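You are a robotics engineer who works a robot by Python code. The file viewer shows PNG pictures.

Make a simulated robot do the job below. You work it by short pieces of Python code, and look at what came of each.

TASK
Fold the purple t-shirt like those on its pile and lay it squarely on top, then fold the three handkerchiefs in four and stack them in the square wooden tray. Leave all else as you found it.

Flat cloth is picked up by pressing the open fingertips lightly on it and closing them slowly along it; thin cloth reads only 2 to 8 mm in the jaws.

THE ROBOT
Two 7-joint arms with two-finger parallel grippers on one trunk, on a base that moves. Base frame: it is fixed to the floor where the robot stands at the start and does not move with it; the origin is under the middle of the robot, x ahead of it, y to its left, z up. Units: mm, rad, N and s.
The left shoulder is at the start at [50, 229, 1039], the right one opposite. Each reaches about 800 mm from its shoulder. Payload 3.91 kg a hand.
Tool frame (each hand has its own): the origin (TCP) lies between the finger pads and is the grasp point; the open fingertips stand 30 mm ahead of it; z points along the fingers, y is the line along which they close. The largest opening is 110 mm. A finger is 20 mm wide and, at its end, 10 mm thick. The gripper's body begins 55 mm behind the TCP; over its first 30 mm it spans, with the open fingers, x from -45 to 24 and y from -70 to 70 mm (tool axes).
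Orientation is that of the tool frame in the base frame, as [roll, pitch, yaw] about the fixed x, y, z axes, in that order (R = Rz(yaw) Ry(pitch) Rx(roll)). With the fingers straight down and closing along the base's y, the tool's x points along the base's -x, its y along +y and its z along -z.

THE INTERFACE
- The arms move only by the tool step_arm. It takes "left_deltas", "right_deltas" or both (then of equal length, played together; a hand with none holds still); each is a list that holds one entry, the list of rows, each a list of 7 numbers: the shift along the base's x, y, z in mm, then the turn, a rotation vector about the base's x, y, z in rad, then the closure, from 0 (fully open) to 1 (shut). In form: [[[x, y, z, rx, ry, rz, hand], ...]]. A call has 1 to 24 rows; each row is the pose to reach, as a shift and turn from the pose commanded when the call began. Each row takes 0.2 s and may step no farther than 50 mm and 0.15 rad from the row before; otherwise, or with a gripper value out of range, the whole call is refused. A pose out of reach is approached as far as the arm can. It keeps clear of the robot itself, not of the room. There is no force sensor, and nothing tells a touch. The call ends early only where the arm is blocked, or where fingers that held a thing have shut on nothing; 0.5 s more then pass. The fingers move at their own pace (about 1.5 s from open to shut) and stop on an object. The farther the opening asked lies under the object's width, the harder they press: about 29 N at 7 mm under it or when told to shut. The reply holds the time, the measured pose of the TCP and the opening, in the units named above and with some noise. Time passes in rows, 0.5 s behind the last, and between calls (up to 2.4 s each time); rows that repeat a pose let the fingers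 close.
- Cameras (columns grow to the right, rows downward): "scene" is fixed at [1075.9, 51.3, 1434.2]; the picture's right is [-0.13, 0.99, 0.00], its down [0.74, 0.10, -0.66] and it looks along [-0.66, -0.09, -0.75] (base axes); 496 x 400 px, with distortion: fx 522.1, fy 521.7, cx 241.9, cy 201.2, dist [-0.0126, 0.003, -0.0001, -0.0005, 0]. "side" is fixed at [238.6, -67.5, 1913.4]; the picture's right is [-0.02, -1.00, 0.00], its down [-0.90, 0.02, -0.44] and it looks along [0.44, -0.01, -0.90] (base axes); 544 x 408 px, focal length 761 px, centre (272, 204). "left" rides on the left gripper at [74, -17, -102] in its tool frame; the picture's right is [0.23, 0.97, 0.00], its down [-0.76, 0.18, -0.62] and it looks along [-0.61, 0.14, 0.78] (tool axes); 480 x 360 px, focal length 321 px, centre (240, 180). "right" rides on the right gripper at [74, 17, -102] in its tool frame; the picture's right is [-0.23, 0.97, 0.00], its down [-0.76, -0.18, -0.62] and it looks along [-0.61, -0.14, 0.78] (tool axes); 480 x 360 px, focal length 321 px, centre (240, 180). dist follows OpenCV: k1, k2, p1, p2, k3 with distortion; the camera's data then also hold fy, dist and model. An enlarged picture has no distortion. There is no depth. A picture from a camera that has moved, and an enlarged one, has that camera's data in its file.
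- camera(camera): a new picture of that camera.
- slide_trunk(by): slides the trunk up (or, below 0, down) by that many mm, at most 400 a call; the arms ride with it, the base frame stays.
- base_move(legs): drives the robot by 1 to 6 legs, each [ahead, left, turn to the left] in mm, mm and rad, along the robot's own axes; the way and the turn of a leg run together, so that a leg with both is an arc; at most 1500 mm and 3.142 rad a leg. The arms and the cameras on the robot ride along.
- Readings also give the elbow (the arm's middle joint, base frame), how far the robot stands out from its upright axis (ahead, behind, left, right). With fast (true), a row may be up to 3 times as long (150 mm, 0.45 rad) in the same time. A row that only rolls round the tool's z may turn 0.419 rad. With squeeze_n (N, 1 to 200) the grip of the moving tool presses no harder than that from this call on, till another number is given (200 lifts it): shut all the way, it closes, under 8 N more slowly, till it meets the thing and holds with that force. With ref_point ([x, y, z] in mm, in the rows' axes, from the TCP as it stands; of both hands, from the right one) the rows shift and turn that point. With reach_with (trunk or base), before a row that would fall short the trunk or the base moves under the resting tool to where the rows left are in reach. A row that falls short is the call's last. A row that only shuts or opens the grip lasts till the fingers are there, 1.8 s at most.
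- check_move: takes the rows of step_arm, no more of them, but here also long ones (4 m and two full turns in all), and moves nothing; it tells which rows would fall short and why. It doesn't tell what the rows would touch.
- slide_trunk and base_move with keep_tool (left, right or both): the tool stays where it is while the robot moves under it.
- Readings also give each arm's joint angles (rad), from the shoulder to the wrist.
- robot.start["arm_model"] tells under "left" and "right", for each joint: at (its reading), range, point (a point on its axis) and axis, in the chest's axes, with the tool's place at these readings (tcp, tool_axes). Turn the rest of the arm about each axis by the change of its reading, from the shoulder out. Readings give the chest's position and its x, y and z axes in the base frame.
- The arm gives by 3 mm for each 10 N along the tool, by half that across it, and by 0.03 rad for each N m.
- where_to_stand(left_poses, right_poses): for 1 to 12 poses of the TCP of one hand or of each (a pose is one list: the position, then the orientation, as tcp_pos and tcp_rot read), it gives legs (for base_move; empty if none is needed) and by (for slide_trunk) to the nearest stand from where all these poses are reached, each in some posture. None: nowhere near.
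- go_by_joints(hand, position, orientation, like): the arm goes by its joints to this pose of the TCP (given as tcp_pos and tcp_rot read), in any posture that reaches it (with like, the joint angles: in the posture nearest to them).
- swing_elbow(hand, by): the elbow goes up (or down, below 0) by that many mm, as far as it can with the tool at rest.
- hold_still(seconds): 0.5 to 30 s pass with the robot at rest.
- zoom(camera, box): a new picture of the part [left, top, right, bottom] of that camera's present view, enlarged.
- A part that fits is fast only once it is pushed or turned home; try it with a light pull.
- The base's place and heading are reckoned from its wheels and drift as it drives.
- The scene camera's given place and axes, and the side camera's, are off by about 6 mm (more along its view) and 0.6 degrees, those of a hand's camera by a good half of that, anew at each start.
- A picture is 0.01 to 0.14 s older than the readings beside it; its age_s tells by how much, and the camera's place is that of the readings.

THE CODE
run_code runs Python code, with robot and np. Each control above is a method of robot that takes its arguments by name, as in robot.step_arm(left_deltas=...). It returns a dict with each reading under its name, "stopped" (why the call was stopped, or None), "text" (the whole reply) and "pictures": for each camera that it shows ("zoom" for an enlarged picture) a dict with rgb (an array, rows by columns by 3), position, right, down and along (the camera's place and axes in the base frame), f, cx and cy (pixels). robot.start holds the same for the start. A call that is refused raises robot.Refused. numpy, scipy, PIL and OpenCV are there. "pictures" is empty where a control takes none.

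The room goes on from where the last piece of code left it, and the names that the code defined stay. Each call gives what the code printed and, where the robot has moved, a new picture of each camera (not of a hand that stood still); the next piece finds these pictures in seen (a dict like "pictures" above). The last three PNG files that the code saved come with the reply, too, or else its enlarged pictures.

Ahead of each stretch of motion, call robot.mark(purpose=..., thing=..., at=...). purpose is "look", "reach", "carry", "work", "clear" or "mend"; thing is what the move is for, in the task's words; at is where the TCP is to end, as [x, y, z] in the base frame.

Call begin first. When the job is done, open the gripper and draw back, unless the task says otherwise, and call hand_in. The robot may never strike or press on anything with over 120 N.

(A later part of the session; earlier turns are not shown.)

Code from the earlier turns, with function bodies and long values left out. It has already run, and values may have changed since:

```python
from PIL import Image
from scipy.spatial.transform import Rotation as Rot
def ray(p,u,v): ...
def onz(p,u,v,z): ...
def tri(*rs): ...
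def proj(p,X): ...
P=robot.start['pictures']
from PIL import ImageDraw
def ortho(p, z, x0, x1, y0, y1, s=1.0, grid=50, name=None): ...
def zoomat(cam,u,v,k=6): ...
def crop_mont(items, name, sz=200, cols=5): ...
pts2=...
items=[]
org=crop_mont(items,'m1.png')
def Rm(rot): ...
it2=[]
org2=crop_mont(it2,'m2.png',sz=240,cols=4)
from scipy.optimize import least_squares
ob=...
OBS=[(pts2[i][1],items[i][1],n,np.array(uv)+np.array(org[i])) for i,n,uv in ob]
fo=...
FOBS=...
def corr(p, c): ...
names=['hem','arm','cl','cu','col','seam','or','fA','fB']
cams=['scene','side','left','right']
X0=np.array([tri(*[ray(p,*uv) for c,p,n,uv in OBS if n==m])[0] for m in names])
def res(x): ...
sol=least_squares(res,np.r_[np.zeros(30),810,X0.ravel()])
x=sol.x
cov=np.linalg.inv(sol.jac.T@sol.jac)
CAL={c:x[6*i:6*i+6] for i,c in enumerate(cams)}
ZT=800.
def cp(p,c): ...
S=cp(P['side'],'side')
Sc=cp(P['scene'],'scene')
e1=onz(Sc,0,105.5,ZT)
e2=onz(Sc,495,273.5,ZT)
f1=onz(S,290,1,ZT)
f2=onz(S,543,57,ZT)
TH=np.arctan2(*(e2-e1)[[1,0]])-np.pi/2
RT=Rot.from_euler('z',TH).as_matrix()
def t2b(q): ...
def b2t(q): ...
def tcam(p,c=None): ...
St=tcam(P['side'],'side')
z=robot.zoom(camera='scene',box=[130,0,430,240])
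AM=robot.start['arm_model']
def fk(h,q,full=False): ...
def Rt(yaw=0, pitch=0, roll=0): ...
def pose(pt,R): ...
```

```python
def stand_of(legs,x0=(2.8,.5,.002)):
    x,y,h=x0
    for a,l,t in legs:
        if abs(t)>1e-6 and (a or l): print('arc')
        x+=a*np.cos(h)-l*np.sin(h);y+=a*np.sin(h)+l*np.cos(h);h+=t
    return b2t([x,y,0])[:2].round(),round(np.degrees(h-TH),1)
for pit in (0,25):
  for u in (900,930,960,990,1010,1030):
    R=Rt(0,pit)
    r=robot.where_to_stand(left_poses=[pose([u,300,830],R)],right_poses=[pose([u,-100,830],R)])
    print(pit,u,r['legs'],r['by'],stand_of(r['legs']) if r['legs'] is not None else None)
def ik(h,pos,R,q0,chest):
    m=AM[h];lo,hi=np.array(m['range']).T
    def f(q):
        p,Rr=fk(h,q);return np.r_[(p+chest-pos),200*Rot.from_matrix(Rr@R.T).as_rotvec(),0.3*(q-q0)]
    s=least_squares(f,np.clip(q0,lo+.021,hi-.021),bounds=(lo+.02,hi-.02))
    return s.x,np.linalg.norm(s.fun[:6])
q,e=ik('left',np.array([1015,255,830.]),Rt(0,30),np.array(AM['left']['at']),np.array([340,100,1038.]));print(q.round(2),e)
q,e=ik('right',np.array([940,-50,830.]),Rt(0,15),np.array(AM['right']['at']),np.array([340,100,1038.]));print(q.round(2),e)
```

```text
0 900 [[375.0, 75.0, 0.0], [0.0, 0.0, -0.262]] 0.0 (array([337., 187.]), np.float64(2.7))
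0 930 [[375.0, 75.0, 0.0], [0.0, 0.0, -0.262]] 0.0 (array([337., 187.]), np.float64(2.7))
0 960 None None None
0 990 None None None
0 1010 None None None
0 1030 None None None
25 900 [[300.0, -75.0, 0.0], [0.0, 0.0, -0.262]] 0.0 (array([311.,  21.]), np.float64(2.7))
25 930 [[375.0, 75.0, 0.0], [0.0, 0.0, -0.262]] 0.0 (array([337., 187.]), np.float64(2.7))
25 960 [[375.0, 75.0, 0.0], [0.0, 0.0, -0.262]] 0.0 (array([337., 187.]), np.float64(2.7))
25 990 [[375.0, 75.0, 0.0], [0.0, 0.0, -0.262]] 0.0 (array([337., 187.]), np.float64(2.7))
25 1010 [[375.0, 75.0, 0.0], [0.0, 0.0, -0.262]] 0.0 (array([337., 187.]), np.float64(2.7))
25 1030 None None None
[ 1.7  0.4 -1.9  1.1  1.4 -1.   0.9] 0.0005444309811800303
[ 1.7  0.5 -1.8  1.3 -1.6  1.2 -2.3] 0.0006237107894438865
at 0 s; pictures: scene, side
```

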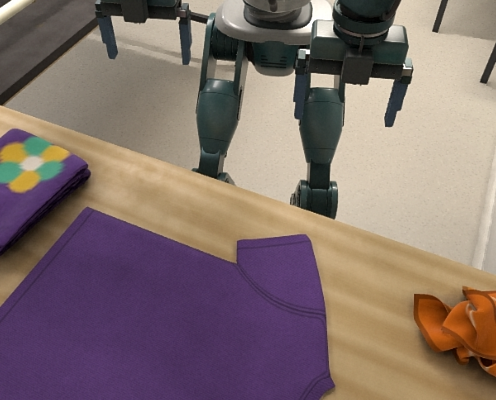

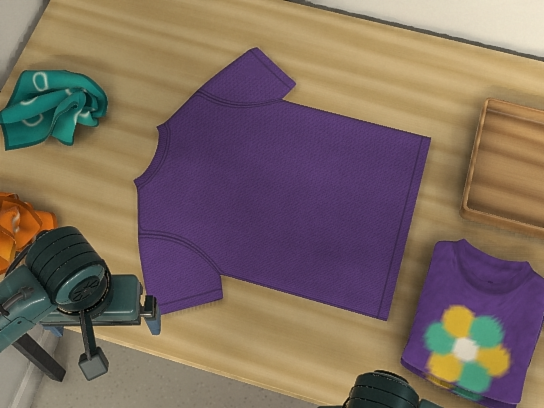

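```python
R=Rt(0,0)
r=robot.where_to_stand(left_poses=[pose([-700,300,1000],R)],right_poses=[pose([-700,-100,1000],R)]);print(r['legs'],r['by'])
for v in (-200,-100,0,50,150,250):
  for u in (930,945,960,975):
    r=robot.where_to_stand(left_poses=[pose([u,v+229,830],R)],right_poses=[pose([u,v-229,830],R)])
    print(v,u,r['by'],stand_of(r['legs']) if r['legs'] is not None else None,end=' | ')
  print()
def Rz(a): return Rot.from_euler('z',a,degrees=True).as_matrix()
def Ry(a): return Rot.from_euler('y',a,degrees=True).as_matrix()
def Rx(a): return Rot.from_euler('x',a,degrees=True).as_matrix()
DOWN=np.diag([-1.,1,-1])
def ori(yaw=0,ahead=0,left=0):
    # yaw about the vertical first, then lean: the fingers point 'ahead' degrees to +u and 'left' degrees to +v
    return Rx(left)@Ry(-ahead)@Rz(yaw)@DOWN
def tip2tcp(tip,R): return np.asarray(tip,float)-30*R[:,2]
def test(h,seq,chest,q0=None):
    q=np.array(AM[h]['at']) if q0 is None else q0
    for tip,R in seq:
        q,e=ik(h,tip2tcp(tip,R),R,q,np.array(chest,float));print(h,np.array(tip),q.round(2).tolist(),round(e,1))
for ch in ([330,100,1038],[330,100,1100]):
    test('left',[([570,225,900],ori(0)),([570,225,800],ori(-90)),([700,225,930],ori(-90,-20)),([830,225,815],ori(-90,-40))],ch)
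    test('right',[([640,-50,900],ori(0)),([640,-50,800],ori(-90)),([700,-50,860],ori(-90,-20)),([745,-50,815],ori(-90,-40))],ch)
    test('right',[([640,-50,900],ori(0)),([640,-50,800],ori(90)),([700,-50,860],ori(90,-20)),([745,-50,815],ori(90,-40))],ch)
```

```text
[[-300.0, 300.0, 0.0]] 0.0
-200 930 0.0 (array([334., -51.]), np.float64(2.7)) | -200 945 None None | -200 960 None None | -200 975 None None | 
-100 930 0.0 (array([334., -51.]), np.float64(2.7)) | -100 945 0.0 (array([334., -51.]), np.float64(2.7)) | -100 960 None None | -100 975 None None | 
0 930 0.0 (array([334., -51.]), np.float64(2.7)) | 0 945 0.0 (array([334., -51.]), np.float64(2.7)) | 0 960 None None | 0 975 None None | 
50 930 0.0 (array([334., -51.]), np.float64(2.7)) | 50 945 None None | 50 960 None None | 50 975 None None | 
150 930 0.0 (array([337., 187.]), np.float64(2.7)) | 150 945 0.0 (array([337., 187.]), np.float64(2.7)) | 150 960 None None | 150 975 None None | 
250 930 0.0 (array([337., 187.]), np.float64(2.7)) | 250 945 0.0 (array([337., 187.]), np.float64(2.7)) | 250 960 None None | 250 975 None None | 
left [570 225 900] [1.97, 0.74, -1.56, 2.49, 1.97, -1.5, 1.74] 0.5
left [570 225 800] [1.01, 0.62, -1.13, 2.49, 1.39, -1.99, 0.17] 10.9
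left [700 225 930] [1.58, 0.58, -1.26, 1.76, 1.99, -1.99, -0.26] 0.0
left [830 225 815] [1.63, 0.0, -2.26, 0.46, 2.47, -1.99, -1.19] 0.0
right [640 -50 900] [1.94, 0.84, -1.64, 2.31, -1.25, 1.56, -1.68] 0.0
right [640 -50 800] [1.73, 0.83, -1.81, 2.35, -1.58, 1.41, -0.06] 0.0
right [700 -50 860] [1.73, 0.69, -1.68, 1.83, -1.14, 1.69, -0.43] 0.0
right [745 -50 815] [1.55, 0.46, -1.71, 1.27, -1.03, 1.9, -0.72] 0.0
right [640 -50 900] [1.94, 0.84, -1.64, 2.31, -1.25, 1.56, -1.68] 0.0
right [640 -50 800] [2.17, 0.6, -2.29, 2.42, -1.57, 1.02, -2.98] 25.2
right [700 -50 860] [1.31, 0.61, -1.13, 2.0, -1.36, 1.99, -2.98] 76.1
right [745 -50 815] [1.2, 0.54, -1.14, 1.67, -1.27, 1.99, -2.98] 122.2
left [570 225 900] [1.16, 0.61, -1.09, 2.49, 1.58, -1.99, 1.82] 10.7
left [570 225 800] [1.02, 0.73, -1.42, 2.49, 1.14, -1.75, 0.12] 1.1
left [700 225 930] [1.36, 0.58, -1.18, 1.8, 1.8, -1.99, -0.27] 0.0
left [830 225 815] [1.45, -0.12, -2.47, 0.18, 2.59, -1.99, -1.32] 0.3
right [640 -50 900] [1.8, 0.84, -1.73, 2.35, -1.45, 1.47, -1.65] 0.0
right [640 -50 800] [1.49, 0.82, -1.8, 2.31, -1.81, 1.4, -0.06] 0.0
right [700 -50 860] [1.53, 0.7, -1.63, 1.83, -1.3, 1.65, -0.44] 0.0
right [745 -50 815] [1.39, 0.44, -1.65, 1.2, -1.18, 1.87, -0.77] 0.0
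right [640 -50 900] [1.8, 0.84, -1.73, 2.35, -1.45, 1.47, -1.65] 0.0
right [640 -50 800] [2.16, 0.41, -2.55, 2.34, -1.67, 0.72, -2.98] 9.3
right [700 -50 860] [1.18, 0.59, -1.17, 2.01, -1.53, 1.99, -2.98] 85.3
right [745 -50 815] [1.09, 0.51, -1.15, 1.66, -1.43, 1.99, -2.98] 134.5
at 0 s; pictures: scene, side
```

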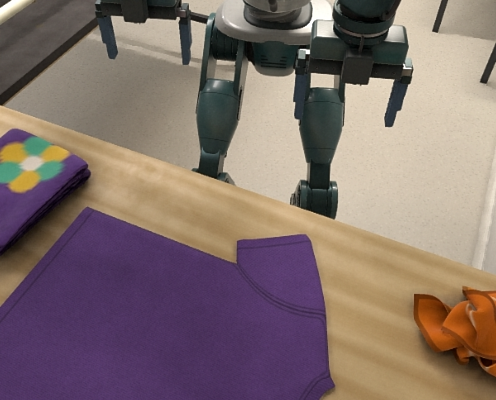

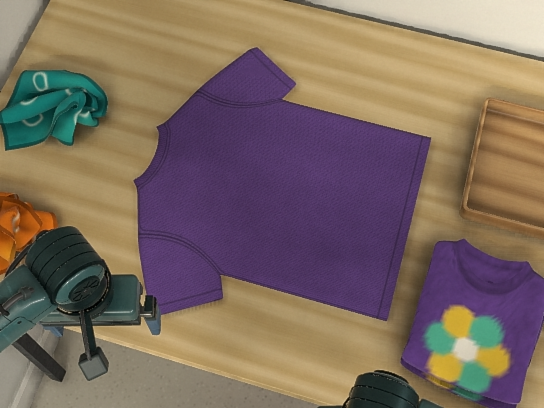

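```python
LAST={k:v for k,v in robot.start.items()}
def upd(r):
    for k,v in r.items():
        if k!='pictures': LAST[k]=v
    return r
def leg_to(u,v,hd=0.):
    x,y,h=LAST['robot x, y, heading']
    tgt=t2b([u,v,0])[:2];dh=TH+np.radians(hd)-h
    d=tgt-np.array([x,y]);a=h+dh/2
    s=np.sinc(dh/2/np.pi)
    return [float((d[0]*np.cos(a)+d[1]*np.sin(a))/s),float((-d[0]*np.sin(a)+d[1]*np.cos(a))/s),float(dh)]
leg=leg_to(320,130);print(leg)
# where it would end if the leg were straight in the starting axes
print(b2t([2.8+leg[0],leg[1],0]))
robot.mark(purpose='reach',thing='purple t-shirt',at=t2b([834,253,1008]).tolist())
r=upd(robot.base_move(legs=[leg]));print(r['text'])
print(b2t(list(r['robot x, y, heading'][:2])+[0]),b2t(r['left_tcp_pos']),b2t(r['right_tcp_pos']))
```

```text
[334.80693060047815, 78.68866973967371, -0.30847699515694793]
[298.1 176.9   0. ]
time_s: 2.5
left_tcp_pos: [862.3, -10.7, 1007.8]
left_tcp_rot: [-3.141, -0.002, 2.82]
left_width: 110.0
left_joint angles: [1.988, 0.436, -1.714, 1.332, 1.93, -1.698, 0.881]
left_elbow: [738.0, 259.1, 1152.9]
right_tcp_pos: [634.8, -255.6, 978.6]
right_tcp_rot: [-3.137, -0.009, 2.829]
right_width: 110.0
right_joint angles: [1.988, 0.852, -1.616, 2.033, -1.197, 1.695, -1.943]
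right_elbow: [434.1, -473.8, 1126.9]
trunk travel left (down, up): [-259.0, 244.0]
robot x, y, heading: [332.3, 31.9, -0.312]
stands out: [570.0, 300.0, 410.0, 510.0]
chest position: [332.6, 30.6, 1038.5]
chest axes: [[0.9519, -0.3064, -0.0002], [0.3064, 0.9519, -0.0001], [0.0003, 0.0, 1.0]]
[307.2 130.7   0. ] [ 825.3  250.  1007.8] [682.3 -52.2 978.6]
at 2 s; pictures: scene, right, left, side
```

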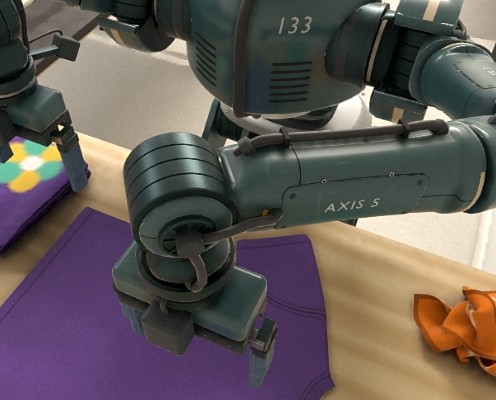

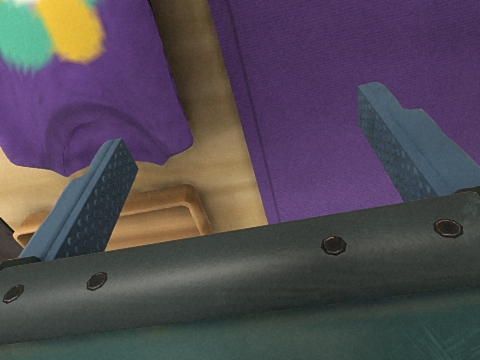

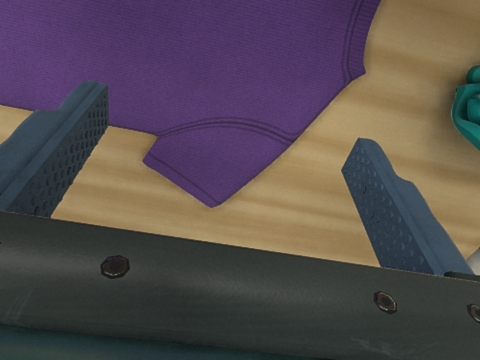

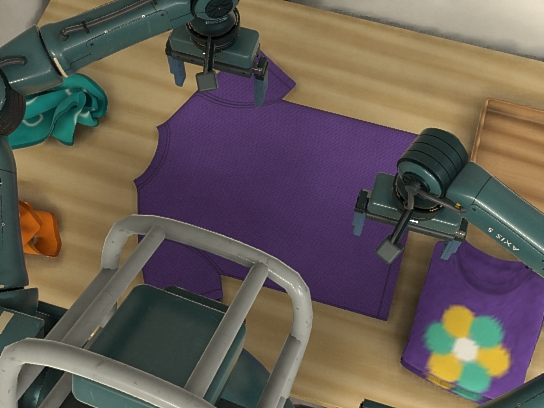

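```python
Lt=tcam(seen['left'],'left');Rr=tcam(seen['right'],'right')
for n,uv in dict(arm_far=(158.5,135),cl_far=(142.5,161),cu_far=(212,208),col_far=(366,73),seam_far=(298,138)).items(): print(n,onz(Lt,*uv,803))
a=ortho(Lt,803,700,1150,0,550,1.3);b=ortho(Rr,803,600,1050,-450,100,1.3)
M=Image.new('RGB',(a.width+b.width,a.height));M.paste(a,(0,0));M.paste(b,(a.width,0));M.save('o1.png')
ortho(Rr,835,600,1050,-450,0,1.6,name='o2.png')
z=robot.zoom(camera='right',box=[0,0,280,270]);Image.fromarray(z['pictures']['zoom']['rgb']).resize((960,720),Image.LANCZOS).save('z.png')
```

```text
arm_far [945.7 188.3 803. ]
cl_far [984.2 172.4 803. ]
cu_far [1040.6  262.1  803. ]
col_far [835.6 377.  803. ]
seam_far [917.5 336.9 803. ]
at 2 s; pictures: o1.png, o2.png, z.png
```

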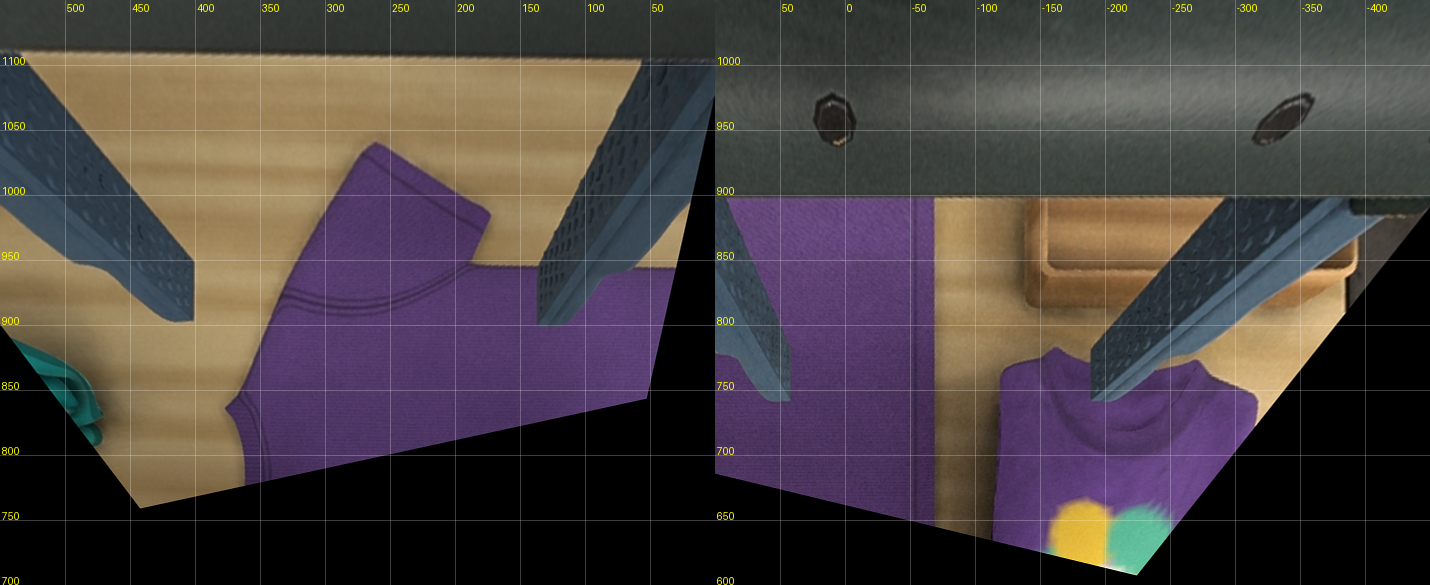

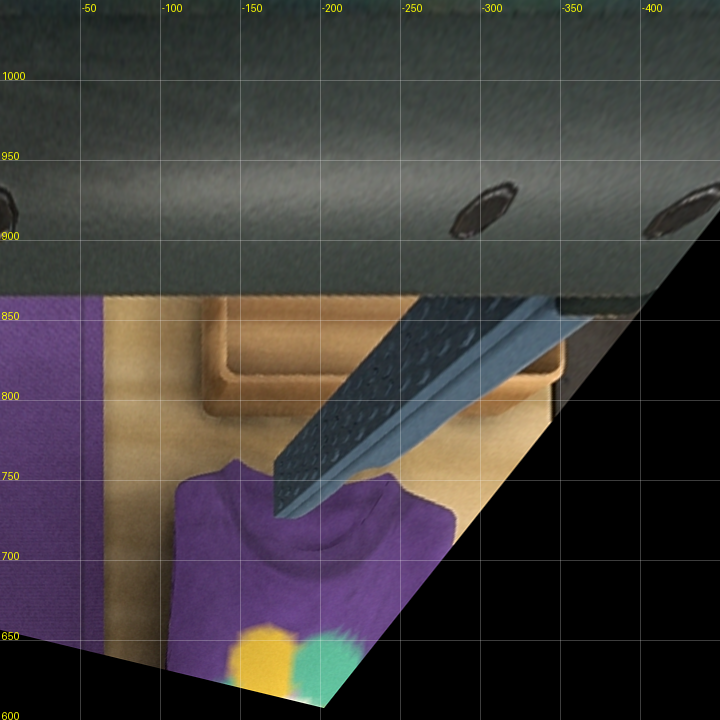

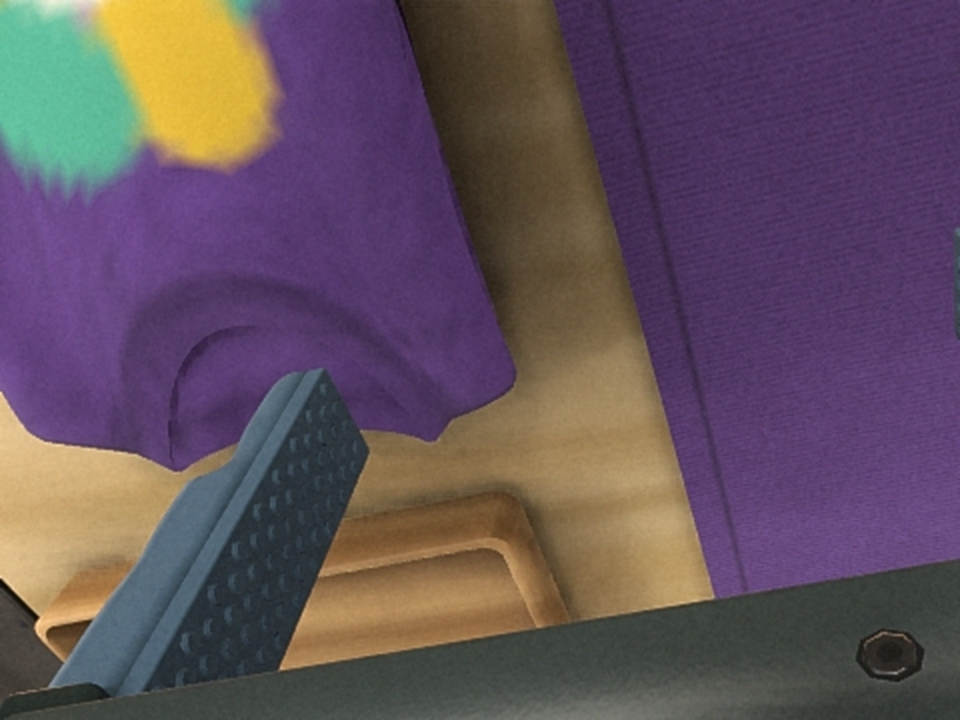

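```python
from scipy.interpolate import PchipInterpolator
DR=np.array([6.5,-1.,0.])   # true table frame = reported + DR
def meas(h):
    R=RT.T@Rm(LAST[h+'_tcp_rot']);return b2t(LAST[h+'_tcp_pos'])+DR+30*R[:,2],R
CMD={}
def sync(hs=('left','right')):
    for h in hs:
        t,R=meas(h);CMD[h]=[t,R,CMD[h][2] if h in CMD else 110.]
sync()
def hcam(p,c):
    q=tcam(p,c)
    if c in('left','right'): q['position']=q['position']+DR
    return q
def path(h,keys,n):
    # keys: (row, fingertip, R, width); None keeps the value before
    t0,R0,w0=CMD[h];ts=[0];T=[t0];Rs=[R0];W=[w0]
    for k,t,R,w in keys:
        ts.append(k);T.append(T[-1] if t is None else np.array(t,float));Rs.append(Rs[-1] if R is None else R);W.append(W[-1] if w is None else w)
    if ts[-1]<n: ts.append(n);T.append(T[-1]);Rs.append(Rs[-1]);W.append(W[-1])
    k=np.arange(1,n+1);TT=PchipInterpolator(ts,np.array(T))(k);WW=np.interp(k,ts,W);RR=[]
    for i in k:
        j=min(np.searchsorted(ts,i,side='left'),len(ts)-1);a=(i-ts[j-1])/(ts[j]-ts[j-1])
        RR.append(Rot.from_rotvec(a*Rot.from_matrix(Rs[j]@Rs[j-1].T).as_rotvec()).as_matrix()@Rs[j-1])
    return list(zip(TT,RR,WW))
def rows(h,seq):
    t0,R0,w0=CMD[h];p0=tip2tcp(t0,R0)
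    return [[*map(float,t2b(tip2tcp(t,R)-p0)),*map(float,t2b(Rot.from_matrix(R@R0.T).as_rotvec())),float(np.clip(1-w/110,0,1))] for t,R,w in seq]
def maxstep(h,seq):
    s=[tuple(CMD[h])]+seq
    return round(max(np.linalg.norm(tip2tcp(*a[:2])-tip2tcp(*b[:2])) for a,b in zip(s,s[1:])),1),round(max(Rot.from_matrix(a[1]@b[1].T).magnitude() for a,b in zip(s,s[1:])),3)
def report():
    for h in('left','right'):
        t,R=meas(h);print(h,'tip',t,'err',t-CMD[h][0],'rot err',round(np.degrees(Rot.from_matrix(R@CMD[h][1].T).magnitude()),1),'w',LAST[h+'_width'],'q',LAST[h+'_joint angles'])
def go(L=None,R=None,check=False,mark=None,quiet=False,**kw):
    ks={h:k for h,k in(('left',L),('right',R)) if k};n=max(k[-1][0] for k in ks.values())
    seq={h:path(h,k,n) for h,k in ks.items()}
    if check:
        print({h:maxstep(h,s) for h,s in seq.items()})
        print(robot.check_move(**{h+'_deltas':[rows(h,s[:24])] for h,s in seq.items()})['text']);return
    if mark:
        h=list(seq)[0];robot.mark(purpose=mark[0],thing=mark[1],at=t2b(tip2tcp(*seq[h][-1][:2])-DR).tolist())
    for i in range(0,n,24):
        r=upd(robot.step_arm(**{h+'_deltas':[rows(h,s[i:i+24])] for h,s in seq.items()},**kw))
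        for h,s in seq.items(): CMD[h]=list(s[i:i+24][-1])
        extra=[l for l in r['text'].split('\n') if not l.startswith(('time_s','left_','right_','trunk travel','robot x','stands out','chest'))]
        if r['stopped'] or extra: print('STOP' if r['stopped'] else '',r['stopped'],extra)
        if r['stopped']: break
    if not quiet: report()
    return r
def oril(yaw,lean):  # lean about the closing axis; >0: the fingers point away from the camera's side
    return Rz(yaw)@Ry(-lean)@DOWN
gL=np.array([556,246.,800]);gR=np.array([637,-40.,800])
RL=oril(32,8);RR=oril(0,18)
kL=[(6,[620,250,900],None if 0 else oril(24,6),60),(10,gL+[0,0,28],RL,38)]
kR=[(10,gR+[0,0,30],RR,38)]
go(kL,kR,check=True)
```

```text
{'left': (np.float64(47.0), 0.074), 'right': (np.float64(13.6), 0.032)}
left hand would fall short: row 9, 10 (row 9: joint 4 at its end (1 is at the shoulder); short by 14.0 mm and 0.017 rad; the last pose is in reach with the trunk moved by -100.0 mm; with reach_with the robot looks for a place from which the rows are in reach)
right hand would fall short: row 10 (row 10: joint 4 at its end (1 is at the shoulder); short by 14.0 mm and 0.035 rad; the last pose is in reach with the trunk moved by -100.0 mm; with reach_with the robot looks for a place from which the rows are in reach)
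at 2 s; pictures: scene, side
```

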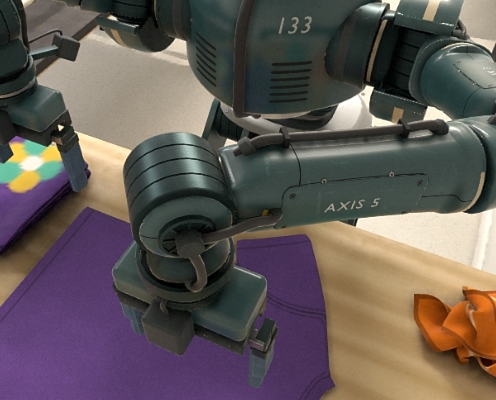

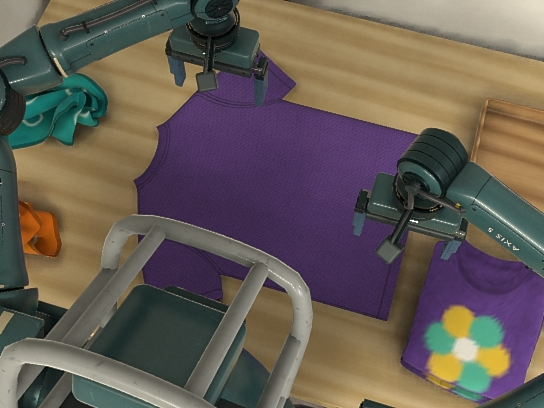

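```python
robot.mark(purpose='reach',thing='purple t-shirt',at=t2b(tip2tcp(gL+[0,0,28],RL)-DR).tolist())
r=upd(robot.slide_trunk(by=90,keep_tool='both'));print(r['text'])
sync()
go(kL,kR,check=True)
```

```text
time_s: 4.5
left_tcp_pos: [862.6, -10.7, 1006.8]
left_tcp_rot: [-3.14, -0.002, 2.822]
left_width: 110.0
left_joint angles: [1.855, 0.476, -1.78, 1.447, 1.834, -1.529, 0.929]
left_elbow: [750.0, 267.9, 1205.1]
right_tcp_pos: [634.8, -255.6, 978.1]
right_tcp_rot: [-3.137, -0.009, 2.829]
right_width: 110.0
right_joint angles: [1.827, 0.878, -1.726, 2.122, -1.403, 1.531, -1.913]
right_elbow: [438.0, -481.2, 1178.8]
trunk travel left (down, up): [-349.0, 154.0]
robot x, y, heading: [332.8, 31.9, -0.313]
stands out: [570.0, 300.0, 420.0, 520.0]
chest position: [333.2, 30.7, 1128.6]
chest axes: [[0.9518, -0.3066, -0.0001], [0.3066, 0.9518, 0.0], [0.0001, 0.0, 1.0]]
{'left': (np.float64(47.0), 0.074), 'right': (np.float64(13.6), 0.032)}
left hand would fall short: row 9, 10 (row 9: joint 4 at its end (1 is at the shoulder); short by 8.0 mm and 0.017 rad; the last pose is in reach with the trunk moved by 50.0 mm; with reach_with the robot looks for a place from which the rows are in reach)
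at 4 s; pictures: scene, side
```

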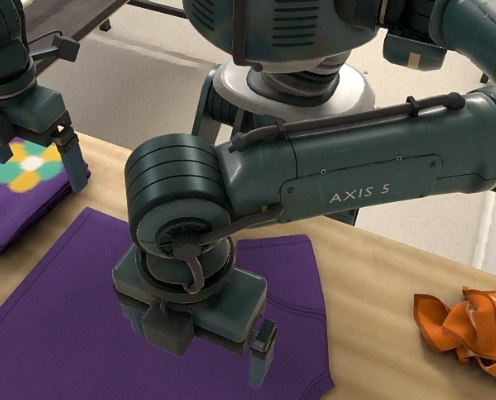

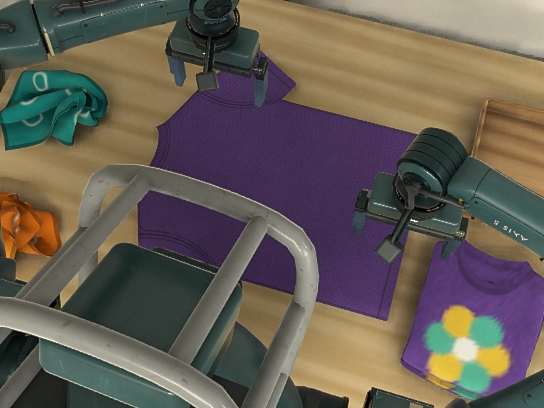

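```python
RL=oril(32,0);RR=oril(0,18)
kL=[(6,[625,250,895],oril(22,0),60),(10,gL+[0,0,25],RL,38)]
kR=[(10,gR+[0,0,28],RR,38)]
import io,contextlib
def ok(L=None,R=None):
    ks={h:k for h,k in(('left',L),('right',R)) if k};n=max(k[-1][0] for k in ks.values())
    seq={h:path(h,k,n) for h,k in ks.items()}
    ms={h:maxstep(h,s) for h,s in seq.items()}
    st=max(1,int(np.ceil(n/24)))
    t=robot.check_move(**{h+'_deltas':[rows(h,s[::-1][::st][::-1])] for h,s in seq.items()})['text']
    good='short' not in t and all(a<=50 and b<=.15 for a,b in ms.values())
    if not good: print('NOT OK',ms,t)
    return good
if ok(kL,kR): r=go(kL,kR,mark=('reach','purple t-shirt'))
```

```text
None ["left joints allow a turn about the tool's z of: [5.585, -0.524]", "right joints allow a turn about the tool's z of: [5.061, -1.92]"]
left tip [555.7 246.2 826. ] err [-0.3  0.2  1. ] rot err 0.0 w 38.2 q [1.658, 0.616, -2.044, 2.484, 1.272, -1.258, 2.459]
right tip [636.8 -39.9 828.4] err [-0.2  0.1  0.4] rot err 0.2 w 38.2 q [1.548, 0.883, -1.986, 2.494, -2.257, 1.365, -1.417]
at 7 s; pictures: scene, right, left, side
```

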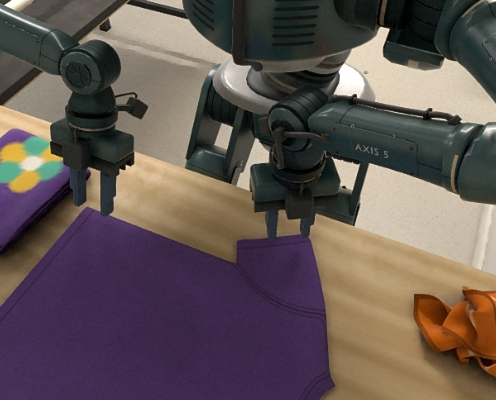

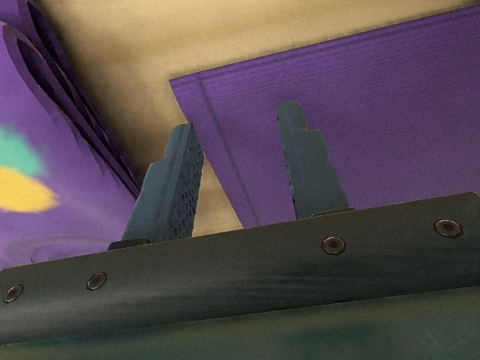

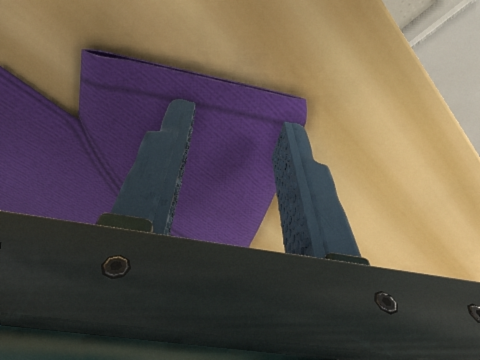

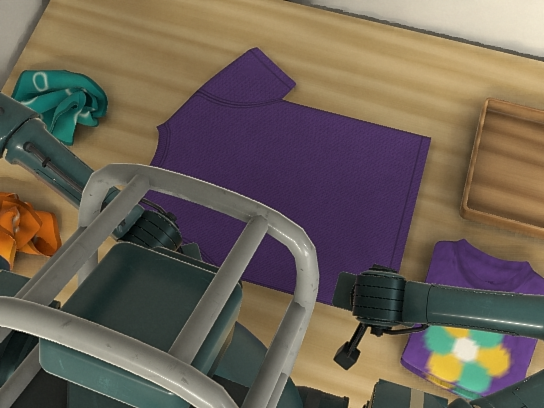

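```python
def foot(tip,R,w):
    out=[]
    for s in(1,-1):
        out.append([np.array(tip)+R@np.array([a,s*(w/2+b),0]) for a,b in((10,0),(10,10),(-10,10),(-10,0),(10,0))])
    return out
def show(c,polys=(),name=None,k=2,pic=None):
    p=pic or seen[c];q=hcam(p,c);I=Image.fromarray(p['rgb']);I=I.resize((int(I.width*k),int(I.height*k)),Image.LANCZOS);d=ImageDraw.Draw(I)
    for pl in polys: d.line([tuple(a*k) for a in proj(q,np.array(pl))],fill=(255,60,60),width=1)
    if name:I.save(name)
    return I
def side_by(ims,name):
    M=Image.new('RGB',(sum(i.width for i in ims),max(i.height for i in ims)));x=0
    for i in ims:M.paste(i,(x,0));x+=i.width
    M.save(name)
side_by([show('left',foot(gL+[0,0,3],RL,38),k=1.6),show('right',foot(gR+[0,0,6],RR,38),k=1.6)],'a.png')
Lt=hcam(seen['left'],'left');Rr=hcam(seen['right'],'right');Sc2=hcam(seen['scene'],'scene')
print(onz(Lt,82,50,803),onz(Lt,306,99,803),onz(Lt,80,120,803),onz(Rr,169,80,803))
print(tri(ray(Lt,82,50),ray(Sc2,237,241)),tri(ray(Rr,169,80),ray(Sc2,87.3,206.5)))
```

```text
[584.6 176.7 803. ] [527.7 267.1 803. ] [617.9 193.2 803. ] [618.9 -68.4 803. ]
(array([584.4, 176. , 803.8]), [0.8, 0.8]) (array([620.6, -69.9, 801.3]), [0.9, 0.9])
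at 7 s; pictures: a.png
```

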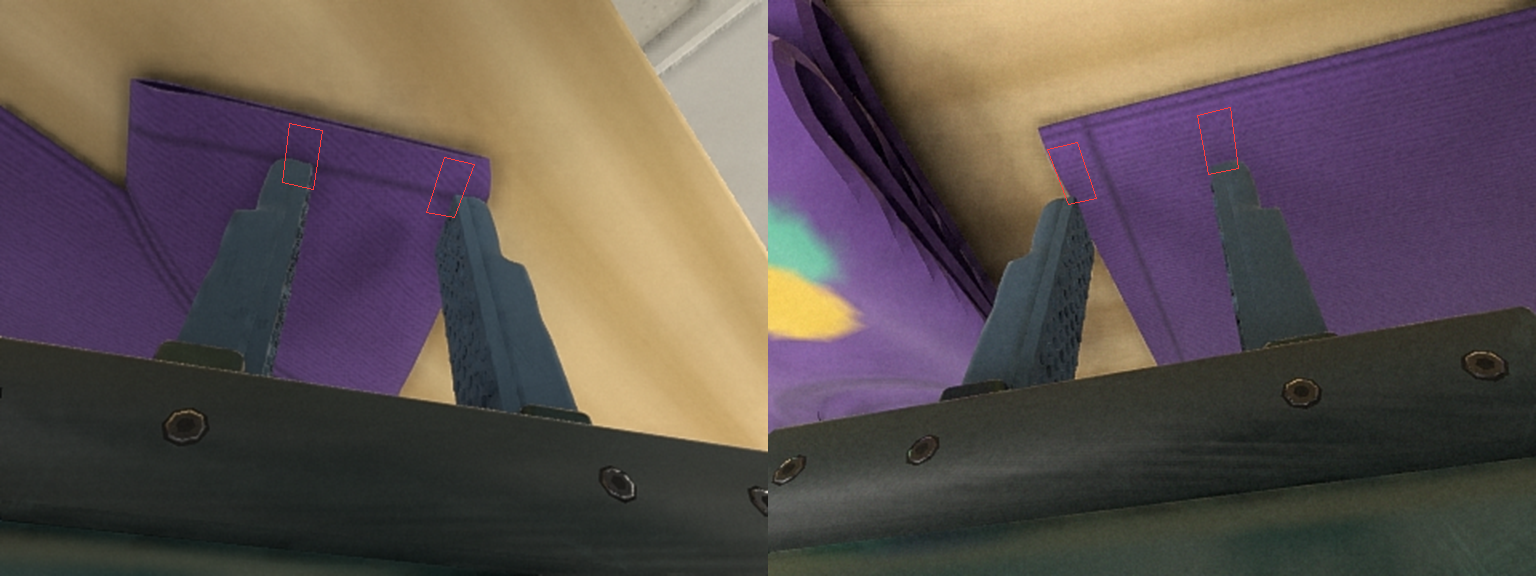

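```python
gR=np.array([637,-39.,800])
kL=[(3,gL+[0,0,0.5],None,None)];kR=[(3,gR+[0,0,3.5],None,None)]
if ok(kL,kR): r=go(kL,kR,mark=('reach','purple t-shirt'))
```

```text
None ["left joints allow a turn about the tool's z of: [5.76, -0.698]", "right joints allow a turn about the tool's z of: [5.411, -1.92]"]
left tip [555.8 246.3 802.7] err [-0.2  0.3  2.2] rot err 0.2 w 38.0 q [1.613, 0.599, -2.101, 2.45, 1.187, -1.227, 2.47]
right tip [636.5 -38.7 804.5] err [-0.5  0.3  1. ] rot err 0.2 w 38.2 q [1.485, 0.862, -2.021, 2.454, -2.342, 1.34, -1.401]
at 8 s; pictures: scene, right, left, side
```

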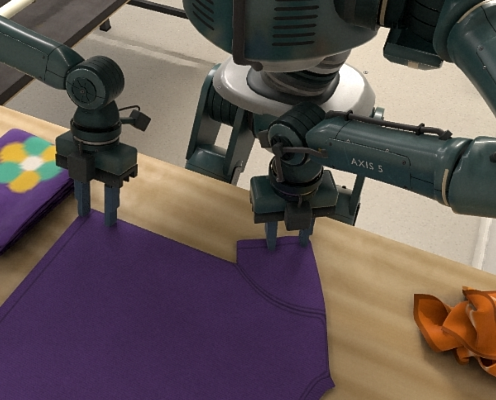

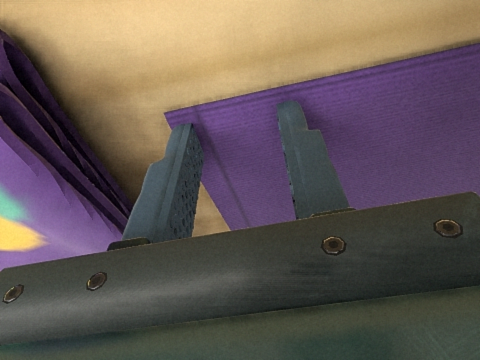

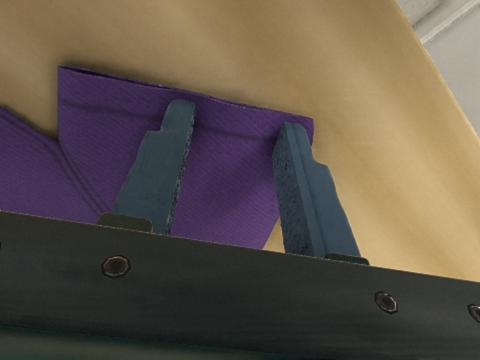

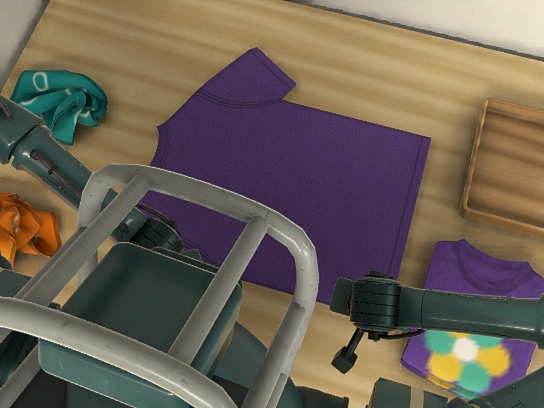

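```python
kL=[(1,gL+[0,0,-0.5],None,38),(7,None,None,0),(9,None,None,0)]
kR=[(1,gR+[0,0,1.5],None,38),(7,gR+[0,14,1.5],None,0),(9,None,None,0)]
r=go(kL,kR,mark=('work','purple t-shirt'))
a=robot.zoom(camera='left',box=[140,40,340,190]);b=robot.zoom(camera='right',box=[140,40,340,190])
```

```text
None ["left joints allow a turn about the tool's z of: [5.76, -0.698]", "right joints allow a turn about the tool's z of: [5.236, -2.094]"]
left tip [555.6 245.8 802.8] err [-0.4 -0.2  3.3] rot err 0.3 w 3.6 q [1.611, 0.599, -2.1, 2.454, 1.18, -1.229, 2.48]
right tip [636.6 -25.3 803.4] err [-0.4 -0.3  1.9] rot err 0.4 w 2.6 q [1.47, 0.803, -2.005, 2.438, -2.335, 1.367, -1.365]
at 10 s; pictures: scene, right, left, side, 100_zoom.png, 101_zoom.png
```

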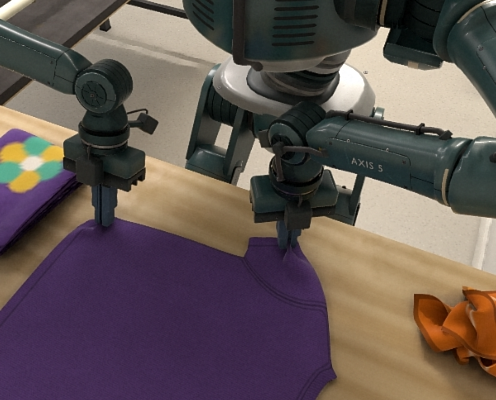

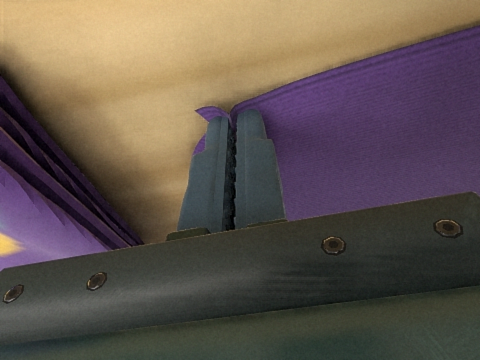

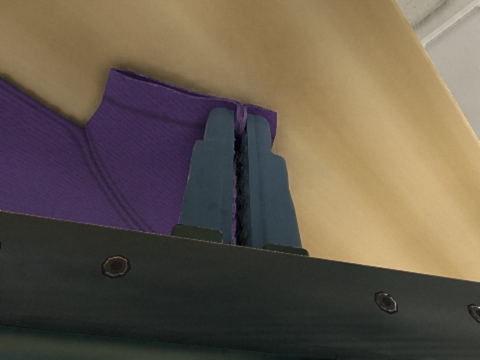

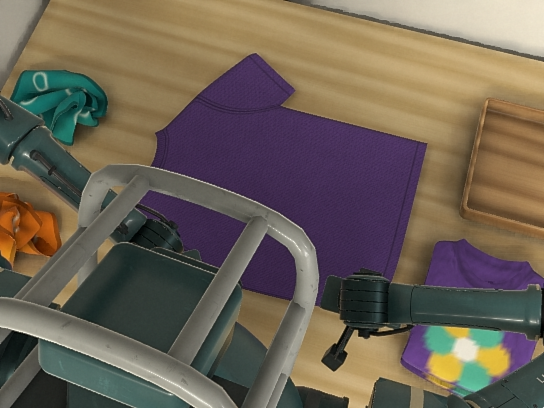

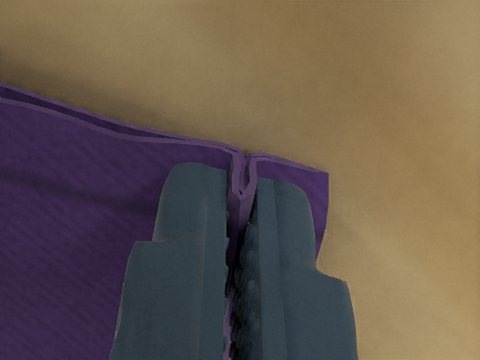

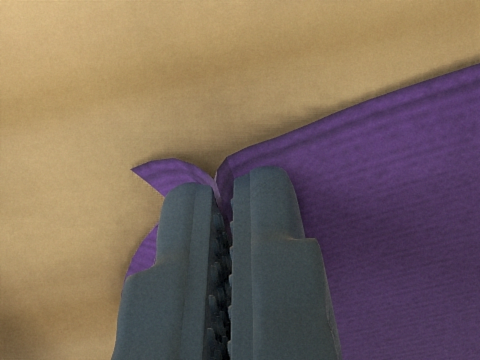

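```python
def maps(x0=480,x1=1100,y0=-150,y1=450,z=803,s=1.2,name='o1.png',cs=('side','scene')):
    side_by([ortho(hcam(seen[c],c),z,x0,x1,y0,y1,s) for c in cs],name)
maps()
St=hcam(seen['side'],'side')
for n,uv in dict(hem_far=(427,143),arm_far=(281,105.5),cl_far=(295,90),cu_far=(255,53),col_far=(155,132.5)).items(): print(n,onz(St,*uv,803))
```

```text
hem_far [940.  -65.4 803. ]
arm_far [941.2 188.1 803. ]
cl_far [978.4 173.8 803. ]
cu_far [1033.3  262.7  803. ]
col_far [829.4 375.3 803. ]
at 10 s; pictures: o1.png
```

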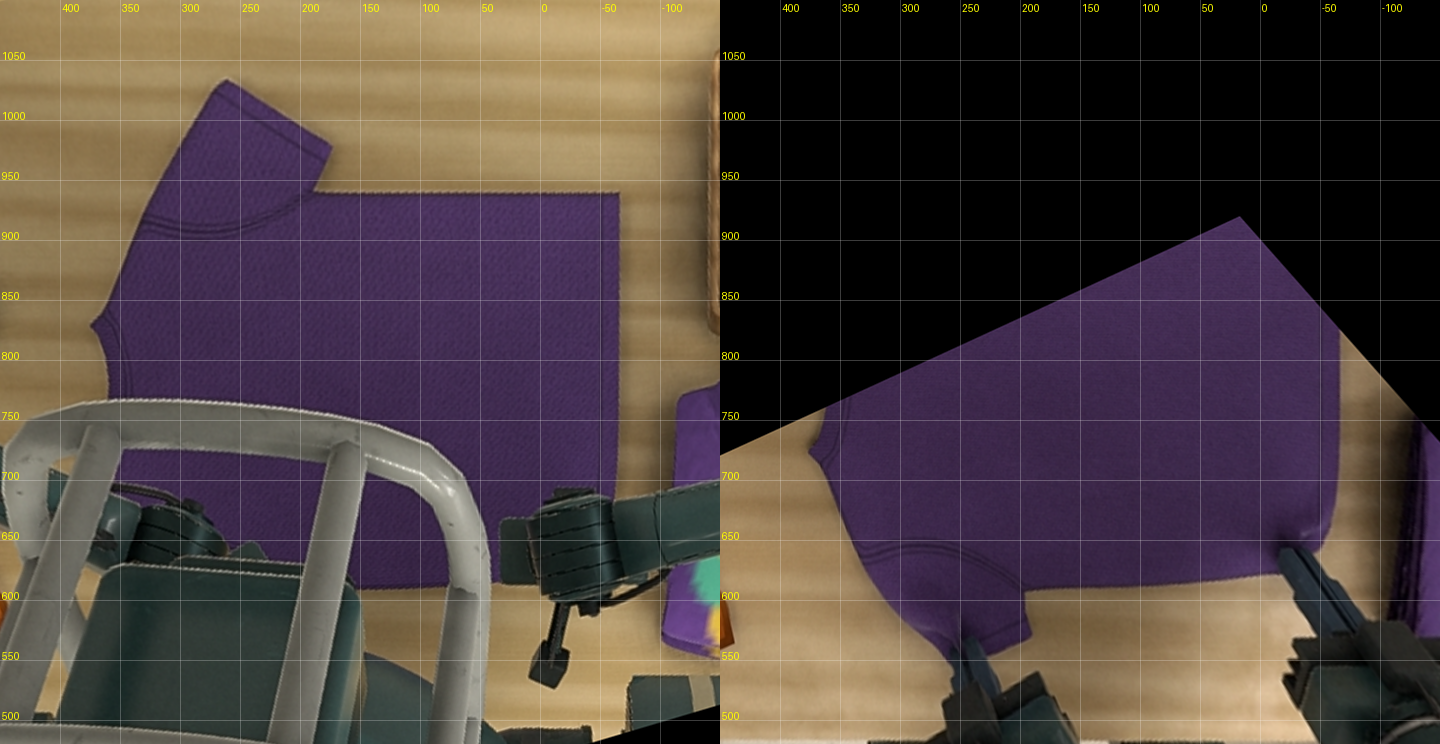

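```python
kL=[(4,[590,246,865],oril(16,-4),None),(8,[685,246,905],oril(-4,-12),None),(11,[770,246,872],oril(-20,-22),None),(14,[813,246,822],oril(-30,-30),None)]
kR=[(4,[648,-25,836],oril(0,5),None),(8,[688,-25,857],oril(0,-12),None),(11,[723,-25,845],oril(0,-25),None),(14,[741,-25,822],oril(0,-35),None)]
if ok(kL,kR): r=go(kL,kR,mark=('work','purple t-shirt'));maps()
```

```text
None ["left joints allow a turn about the tool's z of: [3.142, -2.967]", "right joints allow a turn about the tool's z of: [5.585, -0.524]"]
left tip [812.4 245.3 823.1] err [-0.6 -0.7  1.1] rot err 0.4 w 3.6 q [1.497, 0.072, -1.922, 0.782, 1.862, -1.792, 0.168]
right tip [740.9 -24.7 822.2] err [-0.1  0.3  0.2] rot err 0.2 w 2.3 q [1.459, 0.428, -1.808, 1.21, -1.143, 1.717, -2.391]
at 14 s; pictures: scene, right, left, side, o1.png
```

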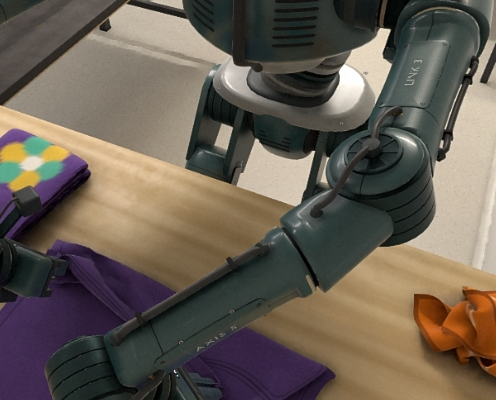

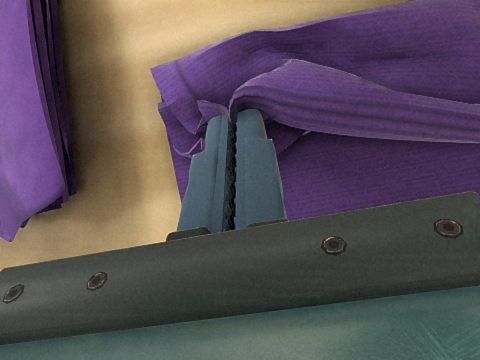

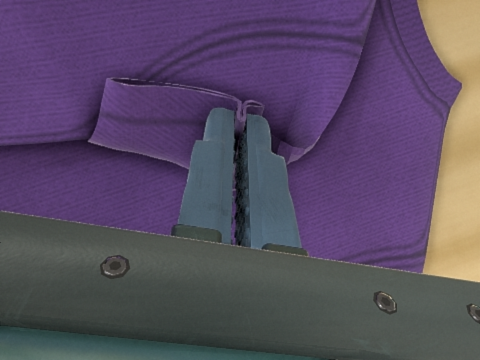

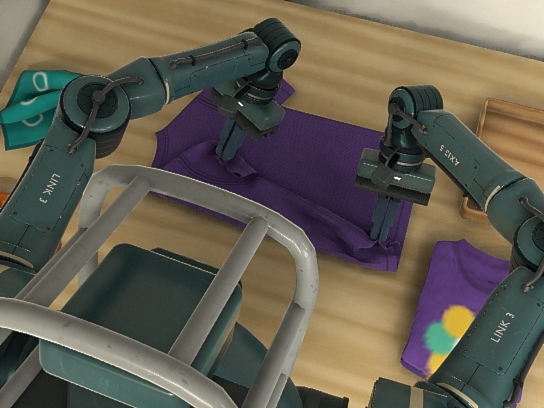

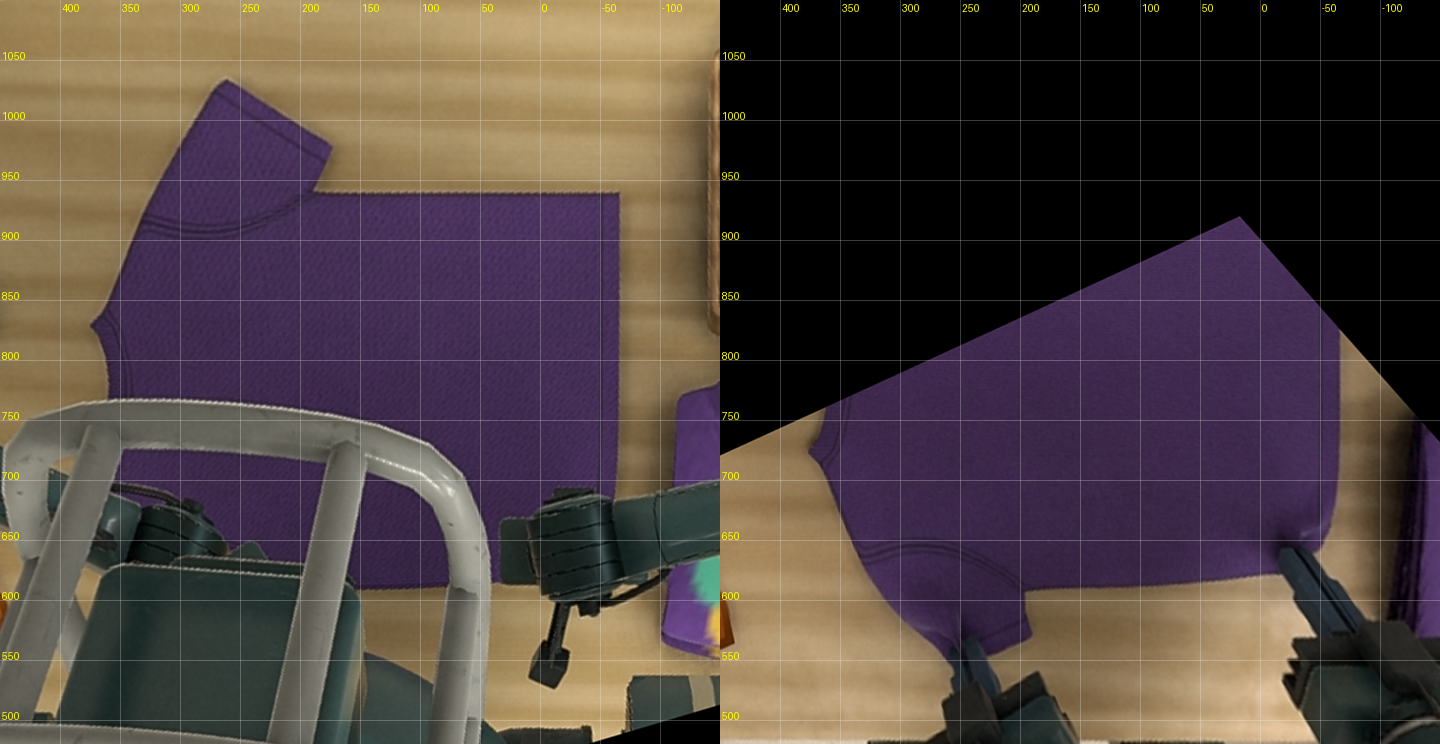

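```python
def cam(c): return robot.camera(camera=c)['pictures'][c]
def zoomT(c,u0,u1,v0,v1,z=803):
    p=hcam(cam(c),c);uv=proj(p,np.array([[a,b,z] for a in(u0,u1) for b in(v0,v1)]));H,W=p['rgb'].shape[:2]
    box=[int(max(0,uv[:,0].min())),int(max(0,uv[:,1].min())),int(min(W,uv[:,0].max())),int(min(H,uv[:,1].max()))]
    return robot.zoom(camera=c,box=box)['pictures']['zoom']
def enh(I,g=0.65):
    a=np.asarray(I).astype(float)/255;return Image.fromarray((a**g*255).astype(np.uint8))
def omap(c,u0,u1,v0,v1,z=803,s=2.0,tiles=(1,2),g=0.75,grid=50):
    # top-down map from enlarged tiles
    nu,nv=tiles;H=int((u1-u0)*s);W=int((v1-v0)*s);M=Image.new('RGB',(W,H))
    us=np.linspace(u1,u0,nu+1);vs=np.linspace(v1,v0,nv+1)
    for i in range(nu):
        for j in range(nv):
            try:
                p=zoomT(c,us[i+1],us[i],vs[j+1],vs[j],z)
            except Exception as e: continue
            t=ortho(hcam(p,c),z,us[i+1],us[i],vs[j+1],vs[j],s,grid=0);M.paste(t,(int((v1-vs[j])*s),int((u1-us[i])*s)))
    M=enh(M,g);d=ImageDraw.Draw(M,'RGBA')
    for x in range(int(np.ceil(u0/grid))*grid,int(u1),grid):
        d.line([(0,(u1-x)*s),(W,(u1-x)*s)],fill=(255,255,255,50));d.text((2,(u1-x)*s-10),str(x),fill=(255,255,0,255))
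    for y in range(int(np.ceil(v0/grid))*grid,int(v1),grid):
        d.line([((v1-y)*s,0),((v1-y)*s,H)],fill=(255,255,255,50));d.text(((v1-y)*s+2,2),str(y),fill=(255,255,0,255))
    return M
omap('side',640,1060,-110,410).save('a.png')
omap('scene',640,900,-110,410).save('b.png')
enh(show('right')).save('c.png')
```

```text
at 14 s; pictures: a.png, b.png, c.png
```

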